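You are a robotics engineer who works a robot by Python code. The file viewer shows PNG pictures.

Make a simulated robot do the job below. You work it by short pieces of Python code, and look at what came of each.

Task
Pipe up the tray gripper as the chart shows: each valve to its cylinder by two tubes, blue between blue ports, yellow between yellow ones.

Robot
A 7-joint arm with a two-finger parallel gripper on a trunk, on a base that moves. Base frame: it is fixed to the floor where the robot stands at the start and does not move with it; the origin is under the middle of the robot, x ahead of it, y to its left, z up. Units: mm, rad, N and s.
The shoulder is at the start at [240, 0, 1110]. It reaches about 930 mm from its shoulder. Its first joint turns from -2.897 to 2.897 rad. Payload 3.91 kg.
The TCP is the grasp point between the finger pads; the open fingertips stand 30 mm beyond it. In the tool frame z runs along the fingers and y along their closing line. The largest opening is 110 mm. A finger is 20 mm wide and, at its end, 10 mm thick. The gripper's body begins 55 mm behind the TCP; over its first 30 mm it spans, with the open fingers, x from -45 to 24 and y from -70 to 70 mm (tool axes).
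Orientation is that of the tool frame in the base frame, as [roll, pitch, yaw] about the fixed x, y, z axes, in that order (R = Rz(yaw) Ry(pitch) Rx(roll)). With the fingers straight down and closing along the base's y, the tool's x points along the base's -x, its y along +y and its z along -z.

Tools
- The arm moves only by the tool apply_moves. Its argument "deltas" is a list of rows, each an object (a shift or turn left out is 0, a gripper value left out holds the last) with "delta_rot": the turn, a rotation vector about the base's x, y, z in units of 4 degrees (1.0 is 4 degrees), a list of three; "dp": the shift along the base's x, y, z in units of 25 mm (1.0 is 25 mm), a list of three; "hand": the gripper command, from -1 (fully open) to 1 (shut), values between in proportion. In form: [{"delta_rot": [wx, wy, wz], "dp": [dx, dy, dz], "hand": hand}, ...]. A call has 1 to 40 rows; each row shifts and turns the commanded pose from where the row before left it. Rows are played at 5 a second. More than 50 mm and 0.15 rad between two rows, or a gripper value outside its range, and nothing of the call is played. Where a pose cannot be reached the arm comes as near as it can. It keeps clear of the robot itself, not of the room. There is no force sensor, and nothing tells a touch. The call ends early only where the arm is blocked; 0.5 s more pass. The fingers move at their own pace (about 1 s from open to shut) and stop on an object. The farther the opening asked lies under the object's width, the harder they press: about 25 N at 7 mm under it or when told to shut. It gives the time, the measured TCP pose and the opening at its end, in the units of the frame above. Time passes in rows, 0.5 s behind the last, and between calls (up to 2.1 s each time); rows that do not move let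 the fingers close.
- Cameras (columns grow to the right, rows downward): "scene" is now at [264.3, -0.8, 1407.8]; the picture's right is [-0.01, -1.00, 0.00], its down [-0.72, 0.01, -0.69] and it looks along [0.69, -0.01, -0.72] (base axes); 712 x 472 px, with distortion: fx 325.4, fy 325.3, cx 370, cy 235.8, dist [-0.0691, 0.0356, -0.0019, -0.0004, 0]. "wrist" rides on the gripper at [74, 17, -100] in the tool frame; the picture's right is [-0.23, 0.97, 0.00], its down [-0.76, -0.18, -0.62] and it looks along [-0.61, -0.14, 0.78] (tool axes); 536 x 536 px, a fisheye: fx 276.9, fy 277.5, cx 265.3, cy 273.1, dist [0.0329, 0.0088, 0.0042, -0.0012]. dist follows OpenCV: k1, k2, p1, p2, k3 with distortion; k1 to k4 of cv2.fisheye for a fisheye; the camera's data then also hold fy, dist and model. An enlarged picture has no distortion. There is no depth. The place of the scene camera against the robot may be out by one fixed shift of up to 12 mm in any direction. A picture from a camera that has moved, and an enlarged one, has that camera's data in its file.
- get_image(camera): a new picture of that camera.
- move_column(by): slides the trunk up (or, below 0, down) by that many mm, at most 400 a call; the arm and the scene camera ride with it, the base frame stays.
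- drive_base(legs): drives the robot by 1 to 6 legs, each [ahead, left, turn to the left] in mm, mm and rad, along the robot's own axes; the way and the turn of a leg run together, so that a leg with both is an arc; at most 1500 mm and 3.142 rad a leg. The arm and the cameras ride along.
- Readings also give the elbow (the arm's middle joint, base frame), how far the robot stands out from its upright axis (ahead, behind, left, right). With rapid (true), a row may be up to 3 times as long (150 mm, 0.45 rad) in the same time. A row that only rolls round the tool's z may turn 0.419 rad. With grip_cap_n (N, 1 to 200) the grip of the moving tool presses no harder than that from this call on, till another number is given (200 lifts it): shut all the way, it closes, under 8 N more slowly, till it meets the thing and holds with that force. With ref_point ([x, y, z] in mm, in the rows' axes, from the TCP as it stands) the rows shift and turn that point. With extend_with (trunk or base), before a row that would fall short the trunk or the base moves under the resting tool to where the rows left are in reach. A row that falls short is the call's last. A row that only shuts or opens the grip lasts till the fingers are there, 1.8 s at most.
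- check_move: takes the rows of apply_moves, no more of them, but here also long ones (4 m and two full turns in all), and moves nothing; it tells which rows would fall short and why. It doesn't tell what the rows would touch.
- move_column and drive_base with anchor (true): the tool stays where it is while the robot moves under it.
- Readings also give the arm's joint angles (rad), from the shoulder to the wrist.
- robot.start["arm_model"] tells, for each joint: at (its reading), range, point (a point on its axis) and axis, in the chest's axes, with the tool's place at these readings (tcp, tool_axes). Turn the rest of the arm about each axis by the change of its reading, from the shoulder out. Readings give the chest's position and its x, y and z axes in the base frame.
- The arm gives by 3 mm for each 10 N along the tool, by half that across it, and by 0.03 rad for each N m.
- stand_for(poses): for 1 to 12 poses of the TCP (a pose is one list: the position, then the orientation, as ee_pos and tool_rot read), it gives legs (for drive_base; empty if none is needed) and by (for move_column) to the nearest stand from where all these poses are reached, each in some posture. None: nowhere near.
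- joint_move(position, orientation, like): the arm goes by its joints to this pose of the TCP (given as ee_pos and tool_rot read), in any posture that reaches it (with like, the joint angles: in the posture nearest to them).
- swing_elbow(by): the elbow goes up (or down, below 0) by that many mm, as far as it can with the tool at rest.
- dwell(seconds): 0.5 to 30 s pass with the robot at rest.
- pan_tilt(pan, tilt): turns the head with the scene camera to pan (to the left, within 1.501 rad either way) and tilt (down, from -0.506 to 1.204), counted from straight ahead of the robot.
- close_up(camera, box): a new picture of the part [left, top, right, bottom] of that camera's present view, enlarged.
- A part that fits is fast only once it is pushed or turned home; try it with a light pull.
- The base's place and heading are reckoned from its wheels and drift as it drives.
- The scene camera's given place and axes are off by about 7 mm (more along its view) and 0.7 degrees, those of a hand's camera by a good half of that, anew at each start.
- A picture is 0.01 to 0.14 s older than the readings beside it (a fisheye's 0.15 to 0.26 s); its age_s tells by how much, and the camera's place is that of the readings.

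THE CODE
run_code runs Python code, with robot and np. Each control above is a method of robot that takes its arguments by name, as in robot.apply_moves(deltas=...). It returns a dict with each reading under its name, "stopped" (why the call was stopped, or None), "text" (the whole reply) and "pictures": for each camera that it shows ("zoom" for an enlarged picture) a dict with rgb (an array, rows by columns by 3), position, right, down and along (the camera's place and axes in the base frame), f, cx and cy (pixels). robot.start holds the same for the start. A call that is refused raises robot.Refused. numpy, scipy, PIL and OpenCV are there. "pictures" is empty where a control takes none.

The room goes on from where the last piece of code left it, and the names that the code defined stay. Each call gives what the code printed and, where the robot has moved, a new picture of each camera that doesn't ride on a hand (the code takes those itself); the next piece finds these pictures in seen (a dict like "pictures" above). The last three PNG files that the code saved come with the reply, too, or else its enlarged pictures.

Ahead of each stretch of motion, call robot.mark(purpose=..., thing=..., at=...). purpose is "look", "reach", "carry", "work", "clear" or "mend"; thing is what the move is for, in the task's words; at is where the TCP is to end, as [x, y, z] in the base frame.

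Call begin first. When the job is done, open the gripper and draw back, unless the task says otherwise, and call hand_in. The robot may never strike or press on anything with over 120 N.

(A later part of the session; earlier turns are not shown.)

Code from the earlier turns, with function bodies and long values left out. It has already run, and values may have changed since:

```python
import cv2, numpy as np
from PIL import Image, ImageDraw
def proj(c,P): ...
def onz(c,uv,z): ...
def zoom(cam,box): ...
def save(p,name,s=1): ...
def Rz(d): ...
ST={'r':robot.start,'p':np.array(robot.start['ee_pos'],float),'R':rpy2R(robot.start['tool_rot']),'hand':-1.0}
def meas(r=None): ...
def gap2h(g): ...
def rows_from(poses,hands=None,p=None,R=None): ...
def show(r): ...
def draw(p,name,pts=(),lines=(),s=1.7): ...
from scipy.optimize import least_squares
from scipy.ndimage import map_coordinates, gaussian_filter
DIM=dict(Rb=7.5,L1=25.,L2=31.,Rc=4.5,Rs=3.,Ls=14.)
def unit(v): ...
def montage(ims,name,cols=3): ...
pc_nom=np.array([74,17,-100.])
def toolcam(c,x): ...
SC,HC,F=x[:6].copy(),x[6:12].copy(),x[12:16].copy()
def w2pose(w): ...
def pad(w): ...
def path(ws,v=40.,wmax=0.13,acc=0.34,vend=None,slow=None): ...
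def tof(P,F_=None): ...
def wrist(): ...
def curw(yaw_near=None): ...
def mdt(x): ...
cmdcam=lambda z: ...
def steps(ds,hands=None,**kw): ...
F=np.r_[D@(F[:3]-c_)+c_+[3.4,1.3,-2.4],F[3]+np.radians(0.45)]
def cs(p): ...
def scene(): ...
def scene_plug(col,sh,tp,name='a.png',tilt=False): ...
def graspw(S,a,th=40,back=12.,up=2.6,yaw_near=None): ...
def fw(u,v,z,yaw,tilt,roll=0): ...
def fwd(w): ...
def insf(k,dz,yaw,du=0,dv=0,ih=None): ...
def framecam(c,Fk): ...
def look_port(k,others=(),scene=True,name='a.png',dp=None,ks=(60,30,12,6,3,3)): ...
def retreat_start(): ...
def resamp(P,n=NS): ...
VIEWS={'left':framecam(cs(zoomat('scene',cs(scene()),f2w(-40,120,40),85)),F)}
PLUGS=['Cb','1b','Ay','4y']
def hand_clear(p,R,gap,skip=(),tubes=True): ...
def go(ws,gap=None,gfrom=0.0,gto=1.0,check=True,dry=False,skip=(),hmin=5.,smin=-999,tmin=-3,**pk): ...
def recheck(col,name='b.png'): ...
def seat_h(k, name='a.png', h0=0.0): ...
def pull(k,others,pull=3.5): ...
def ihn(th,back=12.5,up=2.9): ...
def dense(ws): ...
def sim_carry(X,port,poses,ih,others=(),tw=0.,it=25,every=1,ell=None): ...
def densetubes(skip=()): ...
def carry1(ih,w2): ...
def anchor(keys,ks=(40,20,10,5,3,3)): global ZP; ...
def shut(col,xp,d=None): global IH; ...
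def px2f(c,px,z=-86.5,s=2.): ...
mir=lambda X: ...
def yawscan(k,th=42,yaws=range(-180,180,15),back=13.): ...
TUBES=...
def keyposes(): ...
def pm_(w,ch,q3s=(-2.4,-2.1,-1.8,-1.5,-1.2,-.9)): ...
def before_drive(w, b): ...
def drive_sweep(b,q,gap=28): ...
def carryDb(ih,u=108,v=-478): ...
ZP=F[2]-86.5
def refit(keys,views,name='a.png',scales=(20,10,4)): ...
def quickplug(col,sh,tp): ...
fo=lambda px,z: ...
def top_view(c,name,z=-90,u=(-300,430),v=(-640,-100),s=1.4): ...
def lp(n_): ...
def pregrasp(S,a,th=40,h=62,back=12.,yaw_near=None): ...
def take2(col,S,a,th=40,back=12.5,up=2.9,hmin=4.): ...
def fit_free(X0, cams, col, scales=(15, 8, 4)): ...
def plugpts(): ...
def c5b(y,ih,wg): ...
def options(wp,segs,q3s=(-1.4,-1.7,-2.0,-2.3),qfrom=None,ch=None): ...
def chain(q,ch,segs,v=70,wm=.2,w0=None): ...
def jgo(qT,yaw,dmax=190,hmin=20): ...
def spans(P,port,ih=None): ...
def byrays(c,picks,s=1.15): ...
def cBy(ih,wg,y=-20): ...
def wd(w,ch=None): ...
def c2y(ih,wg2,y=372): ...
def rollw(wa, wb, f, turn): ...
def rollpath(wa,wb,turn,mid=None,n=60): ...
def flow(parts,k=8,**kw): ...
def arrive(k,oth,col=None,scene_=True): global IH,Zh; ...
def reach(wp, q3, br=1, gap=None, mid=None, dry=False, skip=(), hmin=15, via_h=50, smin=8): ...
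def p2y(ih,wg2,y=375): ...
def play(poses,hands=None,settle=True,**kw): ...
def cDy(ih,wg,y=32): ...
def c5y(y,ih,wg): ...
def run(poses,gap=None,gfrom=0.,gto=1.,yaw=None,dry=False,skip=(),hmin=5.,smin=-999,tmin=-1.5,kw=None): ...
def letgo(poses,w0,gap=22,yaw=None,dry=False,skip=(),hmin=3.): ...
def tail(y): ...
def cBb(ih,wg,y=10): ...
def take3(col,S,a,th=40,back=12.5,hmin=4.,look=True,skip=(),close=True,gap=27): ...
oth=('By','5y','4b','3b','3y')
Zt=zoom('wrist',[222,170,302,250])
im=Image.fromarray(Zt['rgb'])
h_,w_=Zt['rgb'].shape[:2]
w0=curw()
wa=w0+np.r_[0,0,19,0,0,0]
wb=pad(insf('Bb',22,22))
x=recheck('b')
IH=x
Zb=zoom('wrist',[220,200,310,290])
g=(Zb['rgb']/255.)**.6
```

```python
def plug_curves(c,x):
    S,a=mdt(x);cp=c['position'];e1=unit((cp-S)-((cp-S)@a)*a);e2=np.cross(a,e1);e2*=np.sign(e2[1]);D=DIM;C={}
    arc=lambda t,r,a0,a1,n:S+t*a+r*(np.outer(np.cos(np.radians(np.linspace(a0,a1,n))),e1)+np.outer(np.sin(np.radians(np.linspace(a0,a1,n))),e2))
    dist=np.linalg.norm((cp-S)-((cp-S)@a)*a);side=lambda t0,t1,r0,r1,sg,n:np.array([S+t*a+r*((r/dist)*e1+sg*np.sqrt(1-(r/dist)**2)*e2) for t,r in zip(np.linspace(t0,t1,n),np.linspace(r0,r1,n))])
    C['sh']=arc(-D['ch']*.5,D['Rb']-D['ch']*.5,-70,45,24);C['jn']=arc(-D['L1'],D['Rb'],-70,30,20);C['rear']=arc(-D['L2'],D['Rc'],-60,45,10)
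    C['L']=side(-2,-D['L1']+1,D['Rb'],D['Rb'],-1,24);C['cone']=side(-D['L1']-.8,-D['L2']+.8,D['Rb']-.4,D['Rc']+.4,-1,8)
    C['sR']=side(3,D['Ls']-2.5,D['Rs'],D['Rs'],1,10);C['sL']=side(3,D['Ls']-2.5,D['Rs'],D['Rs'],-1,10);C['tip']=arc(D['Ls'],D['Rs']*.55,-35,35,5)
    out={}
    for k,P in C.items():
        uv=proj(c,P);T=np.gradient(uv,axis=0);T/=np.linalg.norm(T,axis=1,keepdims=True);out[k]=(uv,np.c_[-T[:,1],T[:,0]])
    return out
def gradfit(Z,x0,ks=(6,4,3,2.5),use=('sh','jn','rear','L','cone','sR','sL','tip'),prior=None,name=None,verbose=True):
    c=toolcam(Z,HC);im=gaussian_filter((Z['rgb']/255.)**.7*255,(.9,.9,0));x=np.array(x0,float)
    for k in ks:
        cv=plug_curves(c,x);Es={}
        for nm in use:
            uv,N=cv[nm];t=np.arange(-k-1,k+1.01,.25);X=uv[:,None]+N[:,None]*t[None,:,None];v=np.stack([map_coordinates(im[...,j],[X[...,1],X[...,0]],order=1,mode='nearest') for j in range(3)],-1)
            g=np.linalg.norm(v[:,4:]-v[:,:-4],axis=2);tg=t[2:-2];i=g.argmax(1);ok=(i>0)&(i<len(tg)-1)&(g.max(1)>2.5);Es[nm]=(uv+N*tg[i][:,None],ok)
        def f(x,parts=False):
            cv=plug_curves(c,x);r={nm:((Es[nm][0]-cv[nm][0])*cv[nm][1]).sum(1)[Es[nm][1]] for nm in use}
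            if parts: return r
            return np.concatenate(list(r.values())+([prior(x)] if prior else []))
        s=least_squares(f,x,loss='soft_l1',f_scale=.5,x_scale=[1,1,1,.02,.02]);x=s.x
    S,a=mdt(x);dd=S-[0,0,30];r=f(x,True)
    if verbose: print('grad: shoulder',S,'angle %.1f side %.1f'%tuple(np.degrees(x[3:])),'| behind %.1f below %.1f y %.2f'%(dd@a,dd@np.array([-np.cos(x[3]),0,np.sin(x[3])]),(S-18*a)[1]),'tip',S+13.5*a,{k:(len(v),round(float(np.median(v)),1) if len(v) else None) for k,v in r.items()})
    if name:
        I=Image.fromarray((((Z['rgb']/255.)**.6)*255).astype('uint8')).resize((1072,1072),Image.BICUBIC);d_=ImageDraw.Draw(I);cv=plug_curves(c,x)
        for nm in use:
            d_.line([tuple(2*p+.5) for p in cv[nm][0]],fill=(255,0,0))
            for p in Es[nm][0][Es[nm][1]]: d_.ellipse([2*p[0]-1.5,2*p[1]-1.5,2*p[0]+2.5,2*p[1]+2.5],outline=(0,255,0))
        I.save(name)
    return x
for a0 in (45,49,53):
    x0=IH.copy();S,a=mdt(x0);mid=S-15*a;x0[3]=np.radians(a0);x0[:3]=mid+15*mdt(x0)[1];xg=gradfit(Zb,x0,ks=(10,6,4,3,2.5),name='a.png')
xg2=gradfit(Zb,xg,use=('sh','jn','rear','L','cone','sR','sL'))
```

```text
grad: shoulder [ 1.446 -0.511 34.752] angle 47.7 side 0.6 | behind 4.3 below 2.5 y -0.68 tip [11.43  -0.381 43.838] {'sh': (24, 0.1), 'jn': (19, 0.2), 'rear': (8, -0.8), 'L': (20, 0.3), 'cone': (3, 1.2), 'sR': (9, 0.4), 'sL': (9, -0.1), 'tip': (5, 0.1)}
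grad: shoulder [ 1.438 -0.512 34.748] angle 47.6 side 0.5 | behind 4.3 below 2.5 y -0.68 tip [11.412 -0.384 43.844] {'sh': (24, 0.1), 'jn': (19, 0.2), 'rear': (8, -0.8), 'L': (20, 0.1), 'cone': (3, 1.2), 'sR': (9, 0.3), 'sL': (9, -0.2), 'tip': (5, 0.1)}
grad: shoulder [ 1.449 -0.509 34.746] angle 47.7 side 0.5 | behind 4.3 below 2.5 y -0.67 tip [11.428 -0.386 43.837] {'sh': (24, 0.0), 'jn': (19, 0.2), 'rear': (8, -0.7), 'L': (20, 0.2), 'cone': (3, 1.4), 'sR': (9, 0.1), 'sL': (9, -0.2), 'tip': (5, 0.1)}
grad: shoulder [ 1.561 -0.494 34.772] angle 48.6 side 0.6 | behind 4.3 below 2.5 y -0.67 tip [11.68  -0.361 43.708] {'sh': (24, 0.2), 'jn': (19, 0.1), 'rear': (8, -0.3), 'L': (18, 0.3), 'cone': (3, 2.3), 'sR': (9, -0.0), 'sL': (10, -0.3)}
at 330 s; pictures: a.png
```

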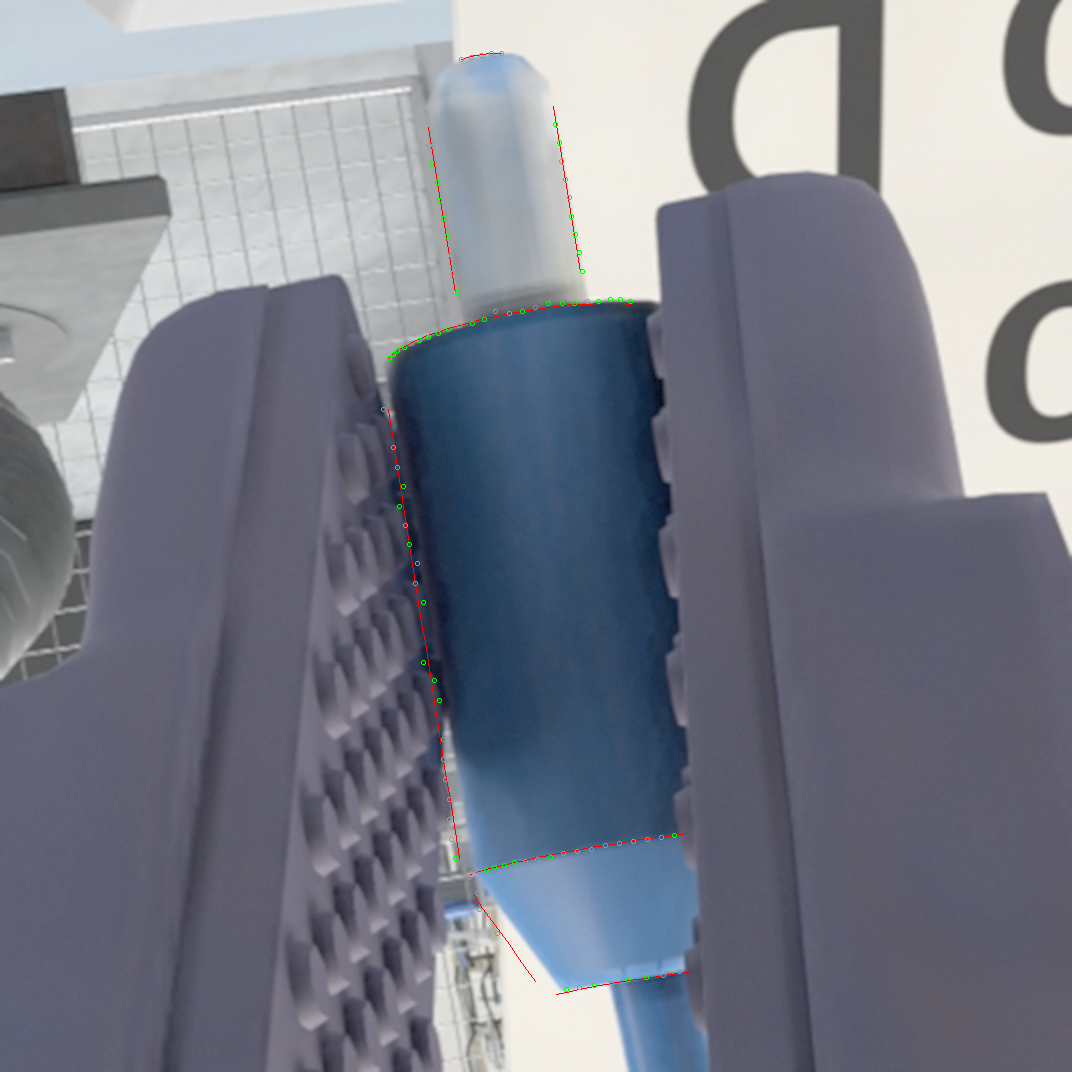

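```python
x0=xg.copy();x0[4]=-.012;x0[1]=-.45
xg=gradfit(Zb,x0,ks=(5,3,2.5),use=('sh','jn','rear','cone','sR','sL','tip'),name='a.png')
xg2=gradfit(Zb,xg,ks=(3,2.5),use=('sh','jn','rear','cone','sR','sL'))
IH=(xg+xg2)/2;d,tip,Zh=look_port('Bb',oth,scene=False,name='b.png');print(meas(ST['r'])[0]-ST['p'])
d_,tip_,_=look_port('Bb',('By',),scene=False,name='b.png')
```

```text
grad: shoulder [ 1.458 -0.377 34.973] angle 48.6 side -0.5 | behind 4.4 below 2.8 y -0.20 tip [11.581 -0.506 43.904] {'sh': (24, -0.2), 'jn': (18, 0.3), 'rear': (8, 0.1), 'cone': (8, -0.3), 'sR': (9, 0.2), 'sL': (10, -0.2), 'tip': (5, 1.8)}
grad: shoulder [ 1.642 -0.377 34.941] angle 49.9 side -0.3 | behind 4.4 below 2.7 y -0.28 tip [11.962 -0.451 43.644] {'sh': (24, 0.0), 'jn': (18, -0.2), 'rear': (9, 0.6), 'cone': (8, -0.1), 'sR': (9, 0.1), 'sL': (10, -0.2)}
pnp [ 2.303 -0.108 -2.083  0.011 -0.012  0.004] [('Bb', 110, 0.43), ('By', 78, 0.8), ('5y', 82, 0.43)]
shoulder - port [-2.093  0.252 21.472] tip [-1.357  0.485  8.   ] | tool - commanded [-2.334  0.304 -1.345]
[ 1.238 -0.726 -0.354]
pnp [ 2.517  0.392 -2.258  0.014 -0.014  0.006] [('Bb', 110, 0.27), ('By', 78, 0.35)]
shoulder - port [-2.31   0.108 21.548] tip [-1.621  0.348  8.074] | tool - commanded [-2.492  0.183 -1.193]
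at 330 s; pictures: a.png, b.png
```

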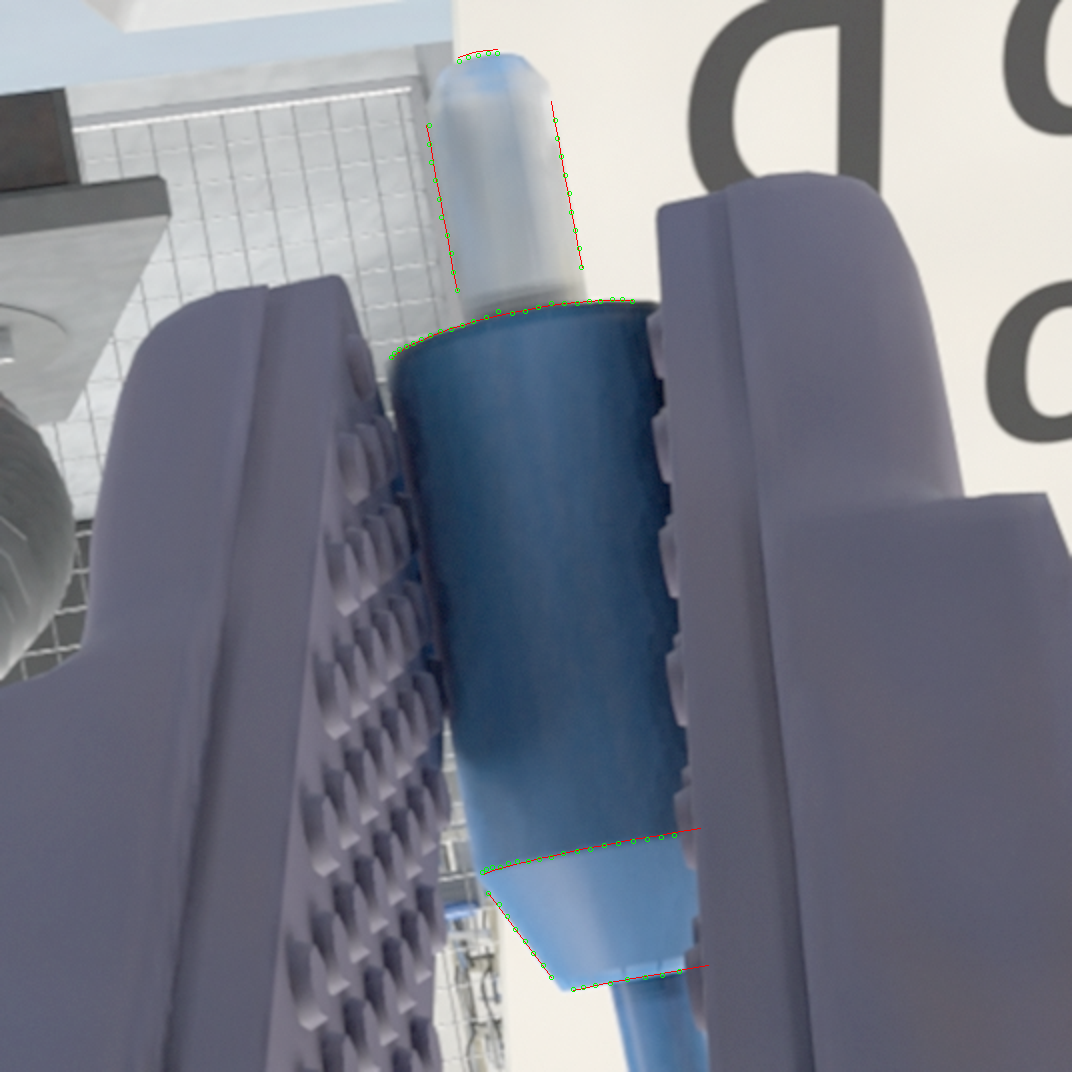

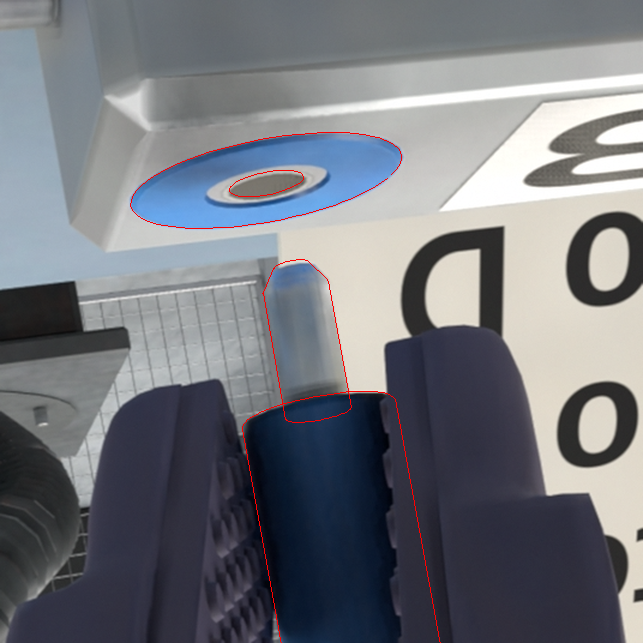

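```python
cor=np.array([2.4,-.25,1.3])
def insc(k,dz,y,cor,ih=None):
    w=pad(insf(k,dz,y,ih=ih));w[:3]+=cor;return w
P=[w2pose(insc('Bb',dz,22,cor)) for dz in (19,16,13.5,11.5,9.5)]
robot.mark(purpose='mend',thing="blue plug into cylinder B's blue port",at=[float(v) for v in P[-1][0]])
r=run(P,yaw=22,skip=('B',))
Zb=zoom('wrist',[220,200,310,290]);xg=gradfit(Zb,IH,ks=(5,3,2.5),use=('sh','jn','rear','cone','sR'))
d,tip,Zh=look_port('Bb',('By',),scene=False,name='b.png',dp=-cor)
Zt=zoom('wrist',[222,175,302,255]);save(Zt,'a.png',1.6)
```

```text
rows 5 | sim err 0.0 marg [2.06 0.38 0.76 0.44 0.43 0.87 1.47] end [ 0.8   1.77 -1.81  2.12 -2.44  1.14 -1.53] 
  hand (10.5, 'tip', 'pB', 4) table 99.5 tubes (20, 'cam', '5b', 4) | arm 103 ('flange', 'pD') tubes (24, 'cam', '5b') | every row is in reach
t 331.6 pos [934.1, -307.3, 976.2] rot [3.128, 0.867, -2.661] gap 13.1 q [0.798, 1.766, -1.81, 2.122, -2.45, 1.14, -1.518] elbow [824.7, -727.3, 1213.8] chest [390.1, -685.7, 1152.1] stopped None
   err [0.095 0.093 1.288] [ 0.28  -0.369 -0.053]
grad: shoulder [ 1.672 -0.394 34.893] angle 50.0 side -0.3 | behind 4.4 below 2.7 y -0.31 tip [12.011 -0.456 43.573] {'sh': (24, 0.0), 'jn': (19, -0.3), 'rear': (9, 0.5), 'cone': (8, 0.1), 'sR': (10, -0.0)}
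pnp [ 1.703  3.19  -0.079  0.008 -0.012  0.007] [('Bb', 97, 0.31), ('By', 77, 0.27)]
shoulder - port [-0.113 -0.3   11.445] tip [-0.274 -0.26  -2.048] | tool - commanded [-2.348  0.119  0.88 ]
at 332 s; pictures: scene, b.png, a.png
```

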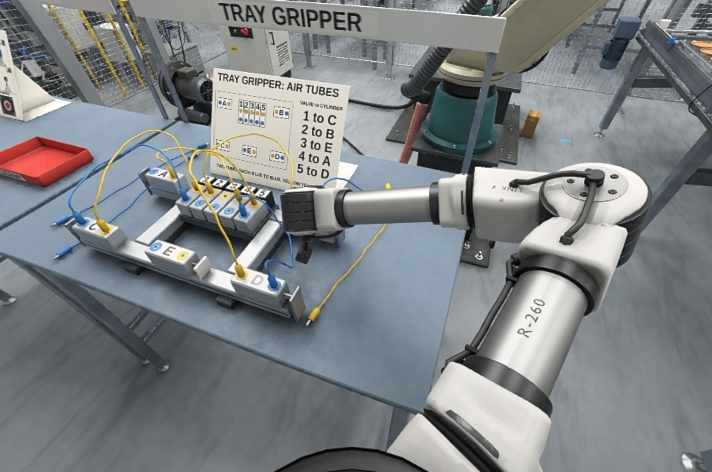

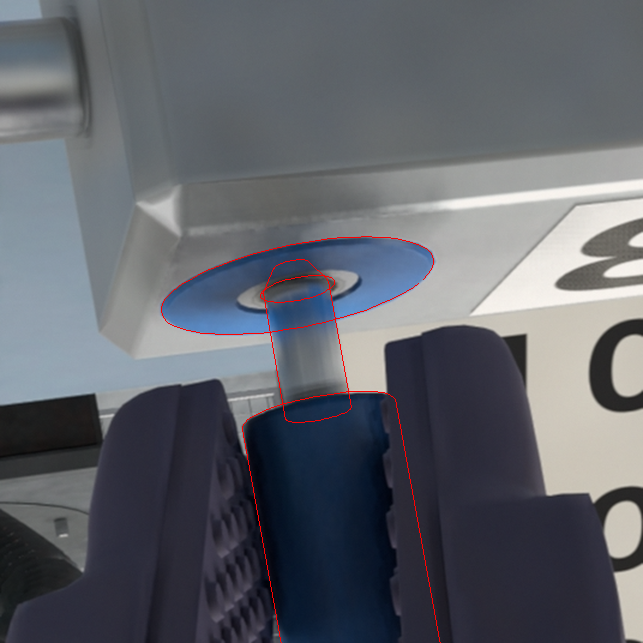

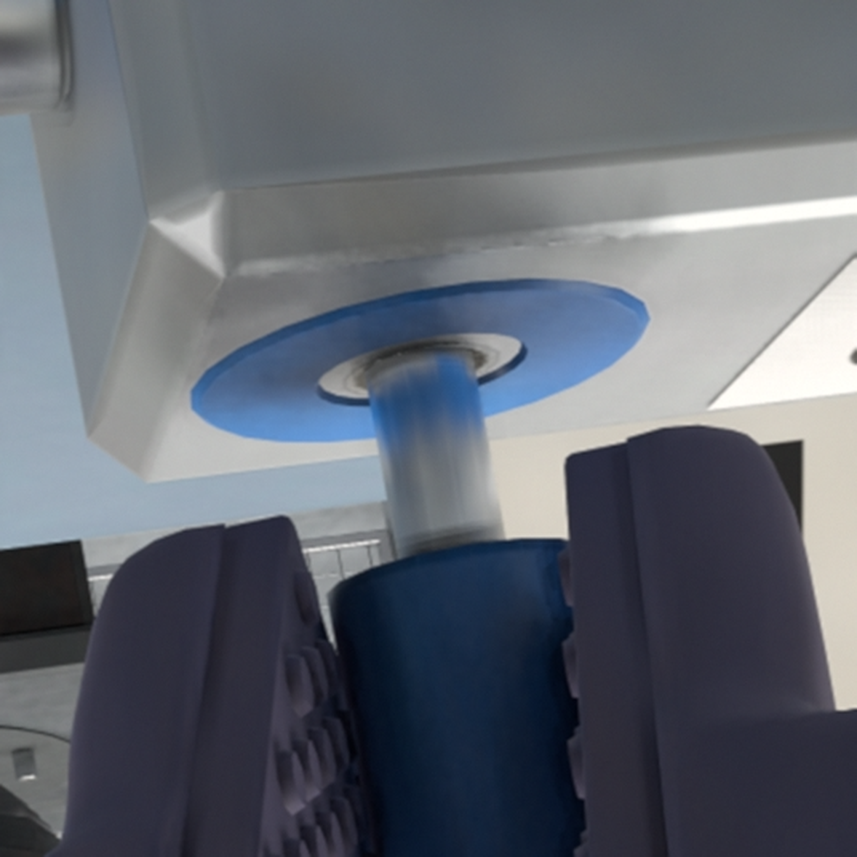

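```python
r=steps([[0,0,-3.5]]*3)
Zb=zoom('wrist',[220,200,310,290]);xg=gradfit(Zb,IH,ks=(8,5,3,2.5),use=('sh','jn','rear','cone'))
d,tip,Zh=look_port('Bb',('By',),scene=False,name='b.png',dp=-cor+meas(r)[0]-ST['p'])
Zt=zoom('wrist',[222,185,302,265]);save(Zt,'a.png',1.6)
```

```text
t 332.5 pos [934.5, -307.0, 969.2] rot [3.129, 0.878, -2.663] gap 13.1 q [0.796, 1.733, -1.822, 2.121, -2.492, 1.148, -1.513] elbow [827.4, -728.1, 1205.6] chest [389.1, -686.7, 1157.0] stopped None
   err [0.495 0.393 4.788] [ 0.538 -0.945 -0.211]
grad: shoulder [ 1.608 -0.11  34.9  ] angle 49.2 side 0.3 | behind 4.4 below 2.7 y -0.21 tip [11.82  -0.033 43.729] {'sh': (24, -0.0), 'jn': (19, -0.2), 'rear': (9, 0.3), 'cone': (8, 0.0)}
pnp [ 1.726  1.361 -0.366 -0.002 -0.012  0.008] [('Bb', 39, 0.16), ('By', 80, 0.29)]
shoulder - port [0.344 0.092 5.466] tip [ 0.31   0.184 -8.028] | tool - commanded [-2.148  0.471  5.143]
at 333 s; pictures: scene, b.png, a.png
```

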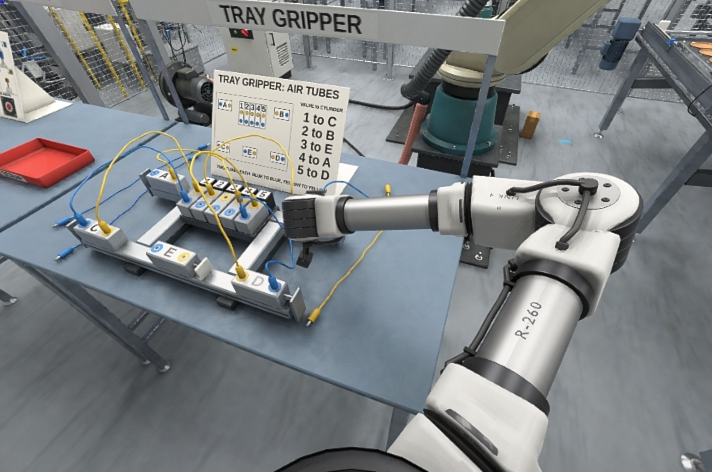

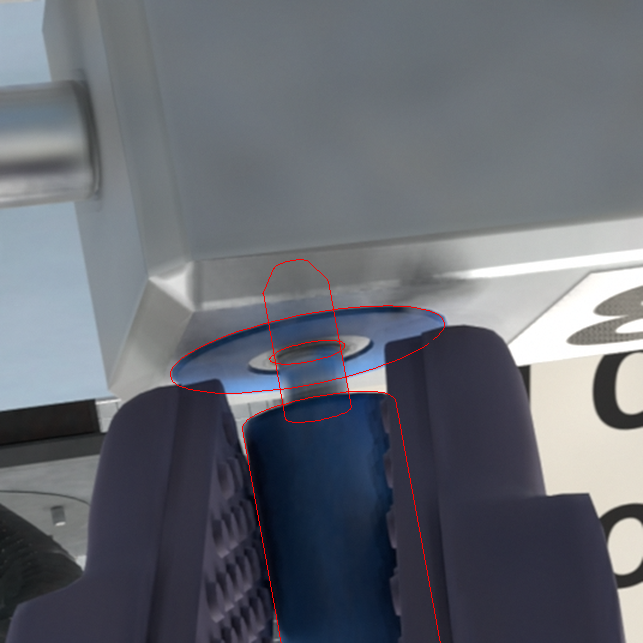

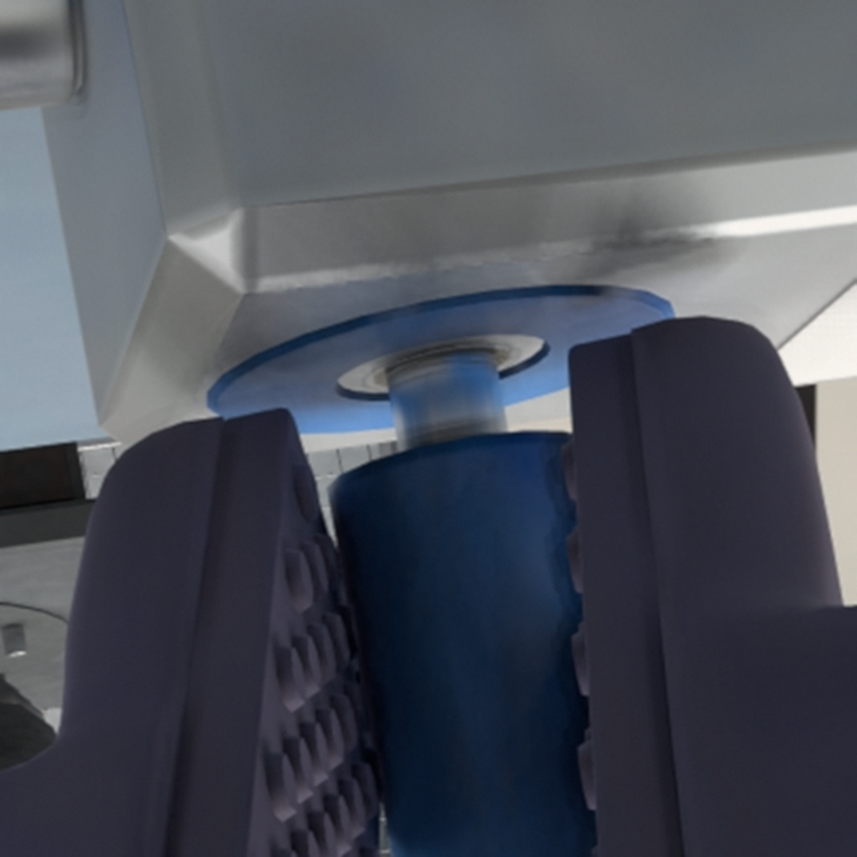

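```python
ih2=ihn(44,12.5,2.6);cor=np.array([2.3,-.2,1.0]);wa=insc('Bb',5.5,22,cor);wb=insc('Bb',5.5,22,cor,ih2);print(fwd(curw()),fwd(wa),fwd(wb),hand_clear(*w2pose(wb),19,('B',)))
robot.mark(purpose='mend',thing="higher grip on the blue plug in cylinder B's blue port",at=[float(v) for v in w2pose(wb)[0]])
PP=[w2pose(wa),w2pose(wa),w2pose(wa*.5+wb*.5),w2pose(wa*.08+wb*.92),w2pose(wb)];rows=rows_from(PP);rows[1]={'hand':gap2h(19)}
r=robot.apply_moves(deltas=rows);ST['r']=r;ST['p'],ST['R']=PP[-1];ST['hand']=gap2h(19);show(r)
Zb=zoom('wrist',[215,180,315,280]);xg=gradfit(Zb,ih2,ks=(14,8,5,3,2.5),use=('sh','jn','rear','cone','L'),name='a.png')
IH=xg;d,tip,Zh=look_port('Bb',('By',),scene=False,name='b.png',dp=-cor)
```

```text
[  21.8 -253.1    4.7   22.    49.2    0.4] [  21.7 -253.    10.9   22.    49.2    0.4] [  22.3 -252.8   19.    22.    44.     0. ] ((15.1, 'tip', 'pB'), 104.1, (28, 'cam', '5b'))
t 334.4 pos [935.2, -306.0, 980.7] rot [3.138, 0.767, -2.654] gap 19.0 q [0.784, 1.784, -1.778, 2.073, -2.285, 1.129, -1.614] elbow [826.6, -721.4, 1224.5] chest [390.3, -686.3, 1157.8] stopped None
grad: shoulder [ 7.549 -0.683 41.701] angle 44.4 side 0.3 | behind 13.6 below 2.8 y -0.77 tip [16.995 -0.619 51.346] {'sh': (24, 0.2), 'jn': (19, -0.3), 'rear': (4, 0.6), 'cone': (8, -0.6), 'L': (24, 0.1)}
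pnp [ 1.521  0.742 -0.408  0.004 -0.01   0.007] [('Bb', 70, 0.28), ('By', 81, 0.24)]
shoulder - port [ 0.118 -0.081  4.605] tip [-0.087 -0.025 -8.887] | tool - commanded [-2.728  0.291 -0.625]
at 334 s; pictures: scene, a.png, b.png
```

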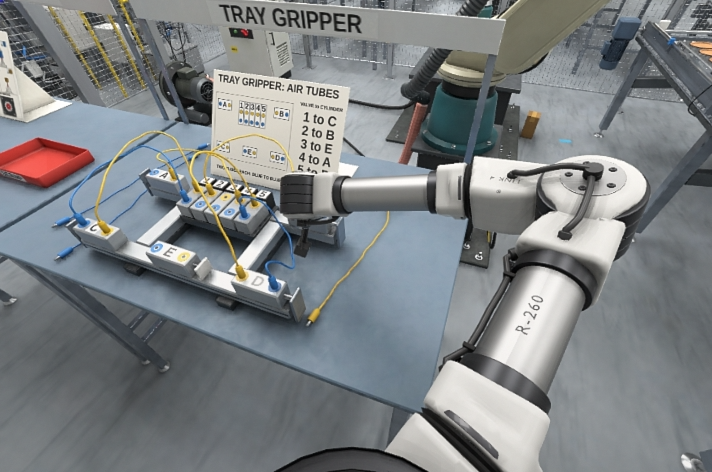

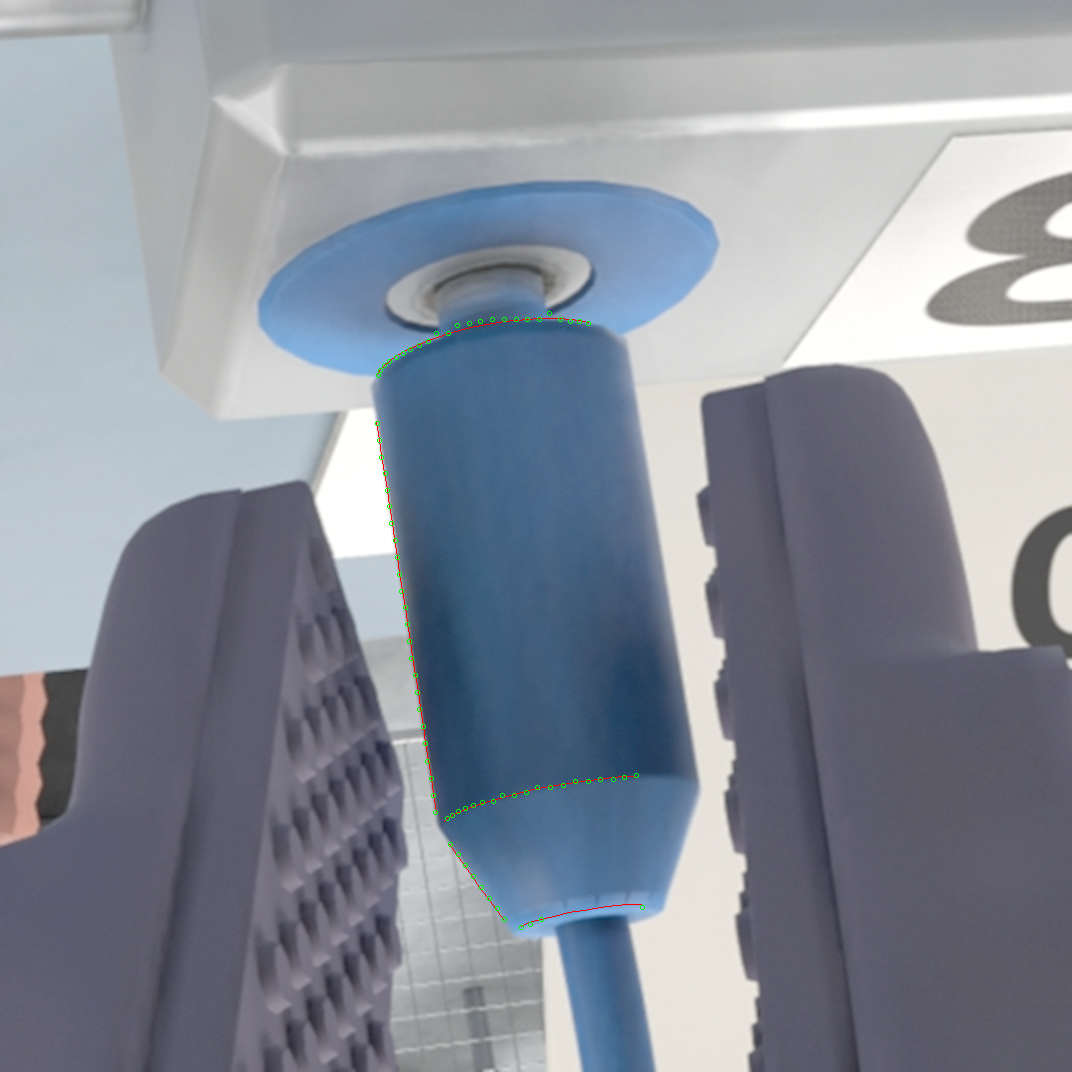

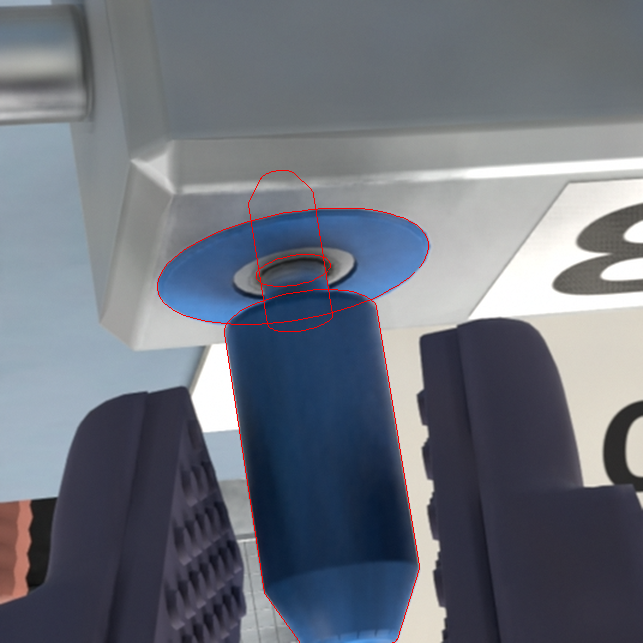

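```python
robot.mark(purpose='work',thing="press the blue plug home in cylinder B's blue port",at=[float(v) for v in ST['p']+[0,0,-6]])
rows=[{'dp':[0,0,-1.4/25]},{'hand':gap2h(0)}]+[{'dp':[0,0,-z/25]} for z in (4.5,4.5,4.5,2.5,.6)]
r=robot.apply_moves(deltas=rows);ST['r']=r;ST['hand']=gap2h(0);ST['p']=ST['p']+[0,0,-1.4-16.6];show(r);e=meas(r)[0]-ST['p'];print(e)
S_,a_=mdt(IH);IH[:3]=S_-1.4*a_;IH[1]=-.35;ST['over']=12.
d2,_,_=look_port('Bb',('By',),scene=False,name='a.png',dp=-cor+e);ST['off0']=ST['lastoff'].copy();hh,n=seat_h('Bb','a.png');print(hh,n)
if abs(hh)<0.9: pull('Bb',('By',))
```

```text
t 336.3 pos [936.3, -307.0, 972.5] rot [3.138, 0.787, -2.654] gap 12.8 q [0.782, 1.766, -1.799, 2.077, -2.337, 1.129, -1.59] elbow [826.0, -719.5, 1220.5] chest [389.0, -687.8, 1156.8] stopped None
[ 0.253 -0.922  9.816]
pnp [ 2.169  0.161 -0.95  -0.007 -0.008  0.012] [('Bb', 41, 0.18), ('By', 81, 0.26)]
shoulder - port [-0.06   0.101 -0.907] tip [ -0.143   0.269 -14.4  ] | tool - commanded [-3.087 -0.084 10.181]
plug stands -0.24 over the port (e 0.17 n 62)
-0.24268371148377885 62
t 337.0 pos [937.3, -306.3, 974.4] rot [3.137, 0.76, -2.653] gap 12.8 q [0.782, 1.778, -1.787, 2.07, -2.288, 1.124, -1.613] elbow [826.5, -720.7, 1226.0] chest [390.6, -686.7, 1156.2] stopped None
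   err [ 1.253 -0.222 -3.784] [-0.047  0.491 -0.003]
Traceback (most recent call last):
  File "code125", line 30, in pull
    d2,_,_=look_port(k,others,scene=False,name='b.png',dp=ST['off0']-[0,0,pull]);ST['pull']=pull;hh,n=seat_h(k,'b.png')
           ~~~~~~~~~^^^^^^^^^^^^^^^^^^^^^^^^^^^^^^^^^^^^^^^^^^^^^^^^^^^^^^^^^^^^
  File "code83", line 19, in look_port
    x,c0,Es=pnp(it,base,excl=ex_hand,ks=ks)
            ~~~^^^^^^^^^^^^^^^^^^^^^^^^^^^^
  File "code44", line 14, in pnp
    x=least_squares(f,x,x_scale=[1,1,1,.005,.005,.005],max_nfev=25).x
      ~~~~~~~~~~~~~^^^^^^^^^^^^^^^^^^^^^^^^^^^^^^^^^^^^^^^^^^^^^^^^
  File "code44", line 12, in f
    r=np.concatenate([sdist(hull(proj(corr(b,x),P))[1],E) for b,P,E in zip(B,CP,Es) if len(E)])
ValueError: need at least one array to concatenate
at 337 s; pictures: scene, a.png
```

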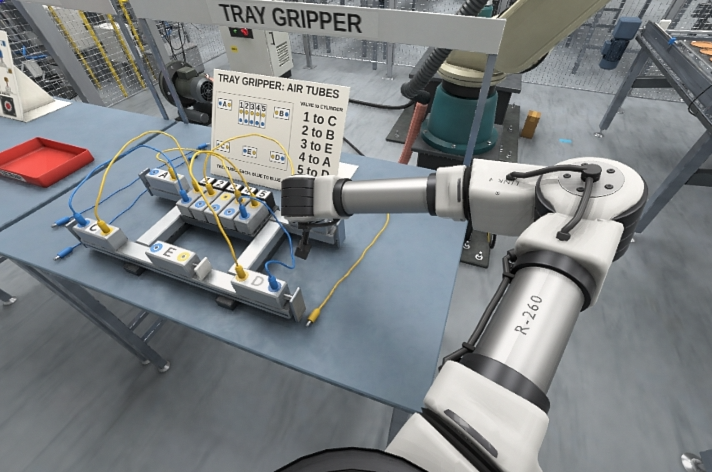

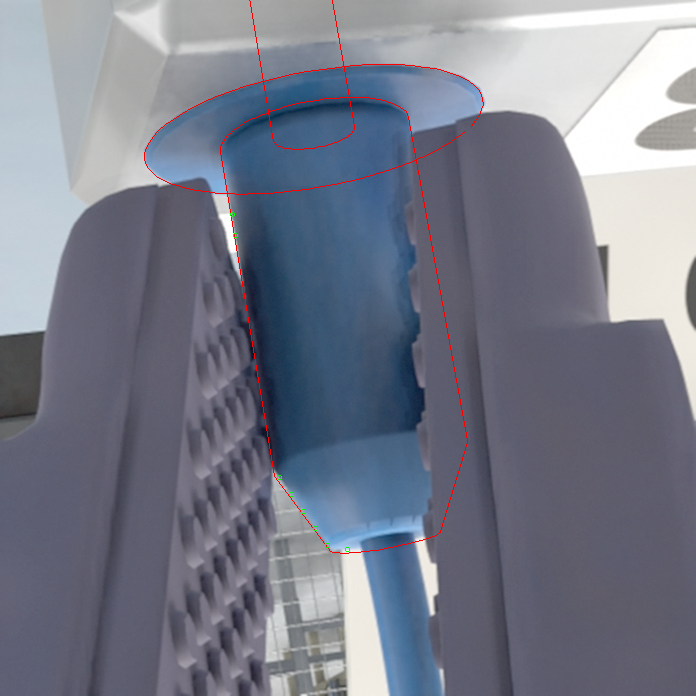

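```python
ST['off0']=np.array([-2.7,.3,-.6]);ST['pull']=3.5
d2,_,_=look_port('Bb',('By',),scene=False,name='b.png',dp=ST['off0']-[0,0,3.5]);hh,n=seat_h('Bb','b.png');print(hh,n)
if abs(hh)<.9: PLUGS.append('Bb')
print(PLUGS)
Z=zoom('scene',[330,170,480,270]);save(Z,'a.png',1.3)
```

```text
pnp [ 0.863 -0.438  0.251  0.004 -0.01   0.009] [('Bb', 40, 0.21), ('By', 82, 0.29)]
shoulder - port [ 0.167  0.112 -0.926] tip [ -0.048   0.199 -14.418] | tool - commanded [-2.521  0.122 -5.066]
plug stands -0.19 over the port (e 0.18 n 61)
-0.18688128329925358 61
['Cb', '1b', 'Ay', '4y', 'Cy', '1y', 'Db', '5b', 'By', '2y', 'Dy', '5y', 'Bb']
at 337 s; pictures: b.png, a.png
```

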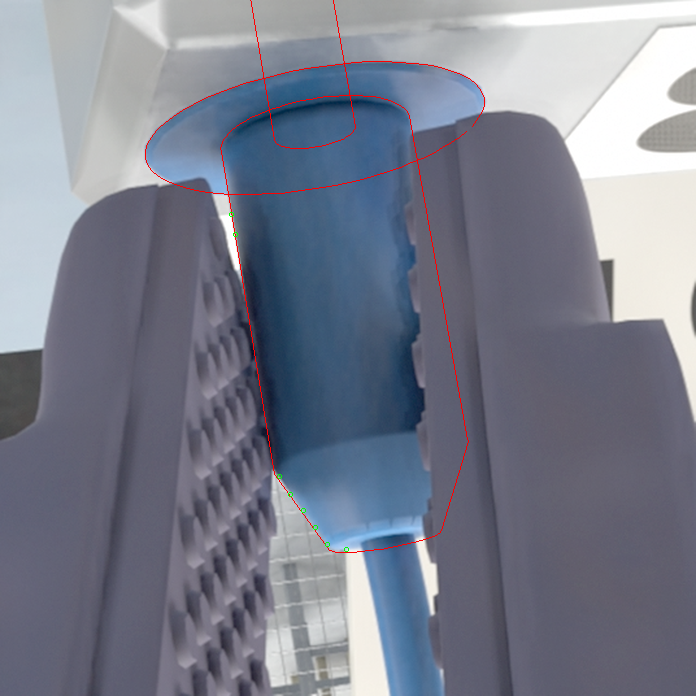

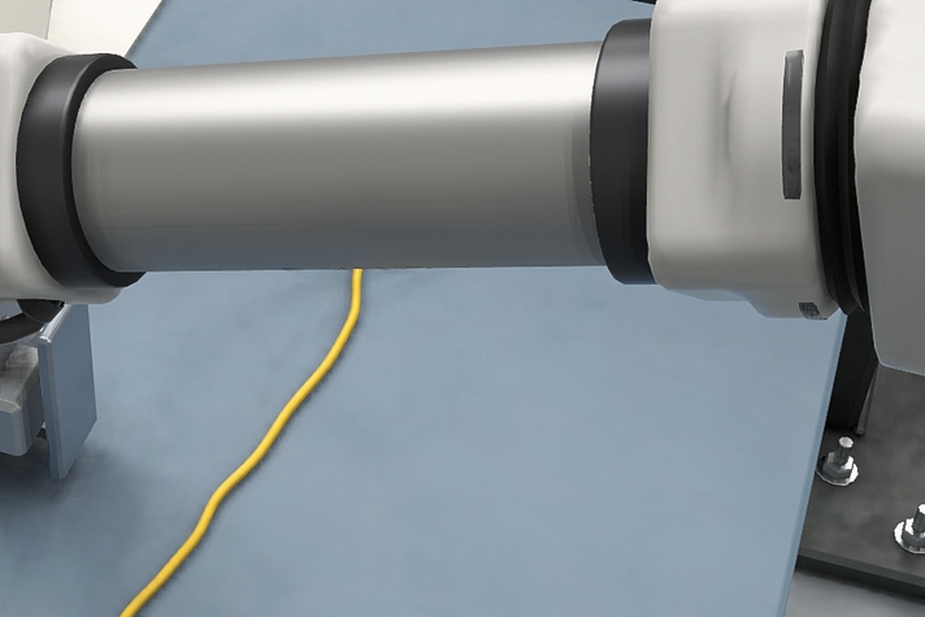

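```python
W=wrist();save(W,'a.png',1.6);c_=cmdcam(W)
w_,zt=retreat_start();print(fwd(w_))
wr=[w_,w_+np.r_[-20*zt+[0,0,16],0,0,0],fw(-20,-305,130,12,30)];Pr=path(wr,v=36,slow=(1,0,.45))
Q=letgo(Pr,w_,22,yaw=12,skip=('Bb','B'),dry=True)
```

```text
[  22.3 -252.8   13.    22.    44.     0. ]
rows 10 | sim err 0.0 marg [1.96 0.18 0.79 0.42 0.57 0.68 1.26] end [ 0.9   1.99 -1.48  2.07 -1.68  1.33 -1.74] 
  hand (11.0, 'tip', 'pB', 0) (25.1, 'tip', 'plug Bb', 0) table 100.0 tubes (25, 'cam', '5b', 0) (47, 'cam', '5b', 0) | arm 111 ('flange', 'pB') tubes (33, 'cam', '5b') | every row is in reach
at 337 s; pictures: scene, a.png
```

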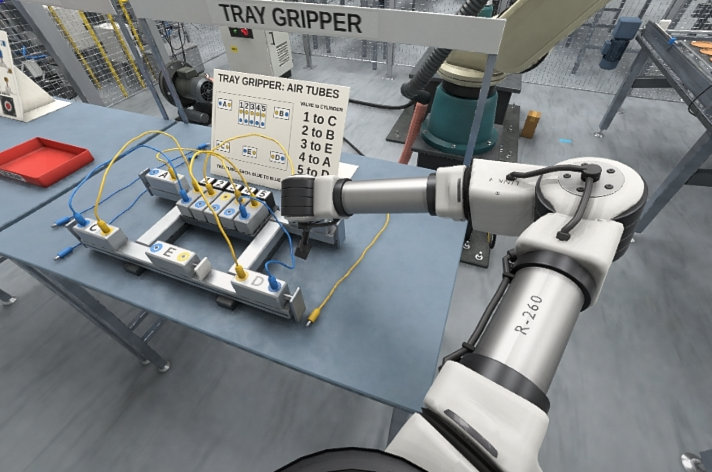

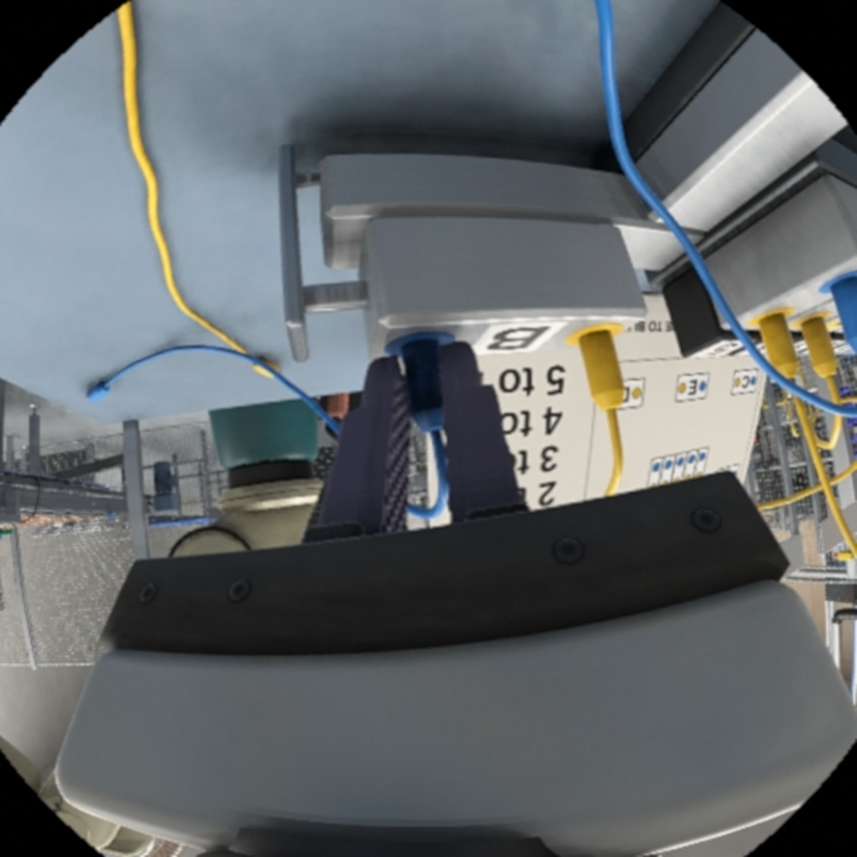

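```python
print(tof(onz(c_,np.array([97,392])/1.6,ZP)))
robot.mark(purpose='clear',thing="blue plug in cylinder B's blue port",at=[float(v) for v in Pr[-1][0]])
r=letgo(Pr,w_,22,yaw=12,skip=('Bb','B'))
W=wrist();S_=scene();VIEWS['BbW']=framecam(cmdcam(W),F);VIEWS['BbS']=framecam(cs(S_),F);save(W,'a.png',1.6)
```

```text
[ 293.57  -509.437  -86.5  ]
rows 10 | sim err 0.0 marg [1.96 0.18 0.79 0.42 0.57 0.68 1.26] end [ 0.9   1.99 -1.48  2.07 -1.68  1.33 -1.74] 
  hand (11.0, 'tip', 'pB', 0) (25.1, 'tip', 'plug Bb', 0) table 100.0 tubes (25, 'cam', '5b', 0) (47, 'cam', '5b', 0) | arm 111 ('flange', 'pB') tubes (33, 'cam', '5b') | every row is in reach
t 339.8 pos [904.3, -357.5, 1096.4] rot [-3.141, 0.523, -2.823] gap 21.9 q [0.894, 1.92, -1.447, 2.065, -1.719, 1.398, -1.756] elbow [799.2, -750.8, 1280.5] chest [389.1, -686.2, 1155.4] stopped None
   err [ 0.53  -0.163  0.315]
at 340 s; pictures: scene, a.png
```

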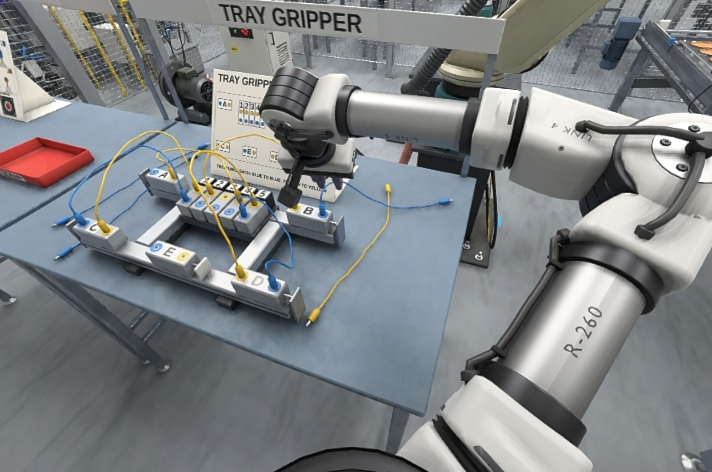

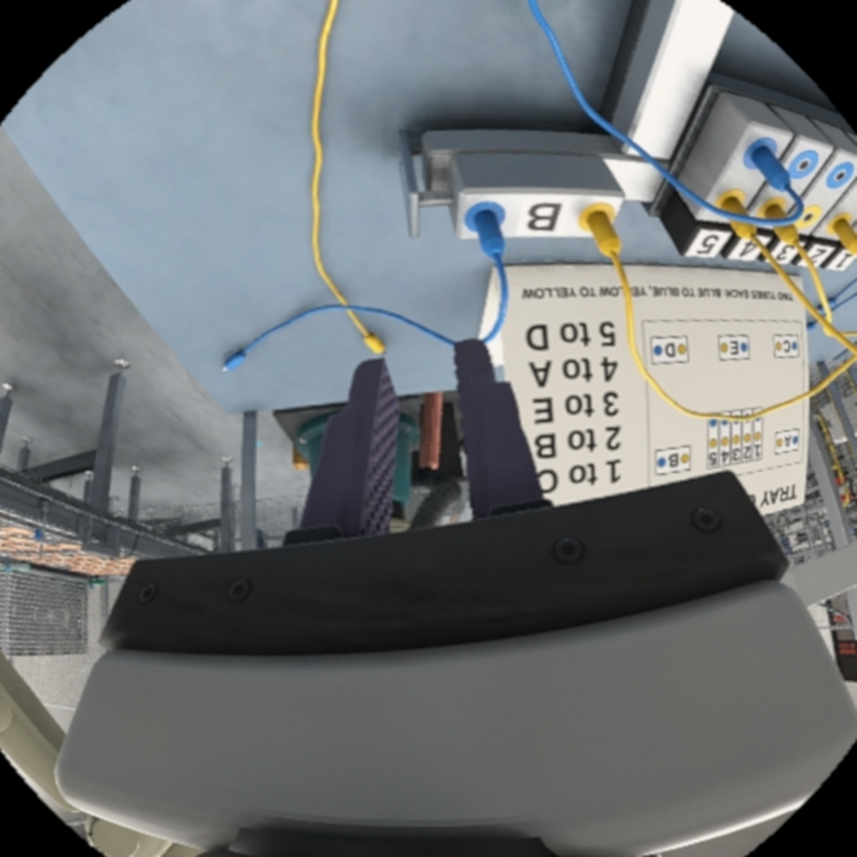

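```python
S,a=scene_plug('b',(448,201),(453,200.2),name='b.png');Sf=tof(S);af=Rz(-np.degrees(F[3]))@a
X0=resamp(np.array([[22,-252,30],[26,-251,58],[50,-258,72],[85,-285,50],[120,-330,-5],[165,-385,-55],[220,-450,-85],Sf-30*af]),22)
X=fit_free(X0,[VIEWS['BbW'],VIEWS['BbS']],'b',scales=(15,8,4));print(X[::2].round().tolist());TUBES['2b']=X
montage([draw(VIEWS[v],None,lines=[proj(VIEWS[v],X)],s=1.15) for v in('BbW','BbS')],'a.png',2)
th=42;ih=ihn(th);wg=graspw(S,a,th,12.5,2.9,yaw_near=140);wp=pregrasp(S,a,th,62,yaw_near=140);print(fwd(wg),wd(wg))
```

```text
plug [1233.302 -523.424  853.604] az -47.0 el 0.0 e 0.48 frame [ 275. -509.  -86.]
[[22.0, -252.0, 30.0], [30.0, -258.0, 63.0], [60.0, -281.0, 64.0], [92.0, -285.0, 41.0], [109.0, -302.0, 12.0], [127.0, -325.0, -14.0], [158.0, -322.0, -39.0], [175.0, -357.0, -54.0], [189.0, -400.0, -55.0], [203.0, -443.0, -53.0], [224.0, -477.0, -63.0], [257.0, -485.0, -86.0]]
[ 267.6 -498.7  -83.8  126.8  -48.     0. ] 692
at 340 s; pictures: b.png, a.png
```

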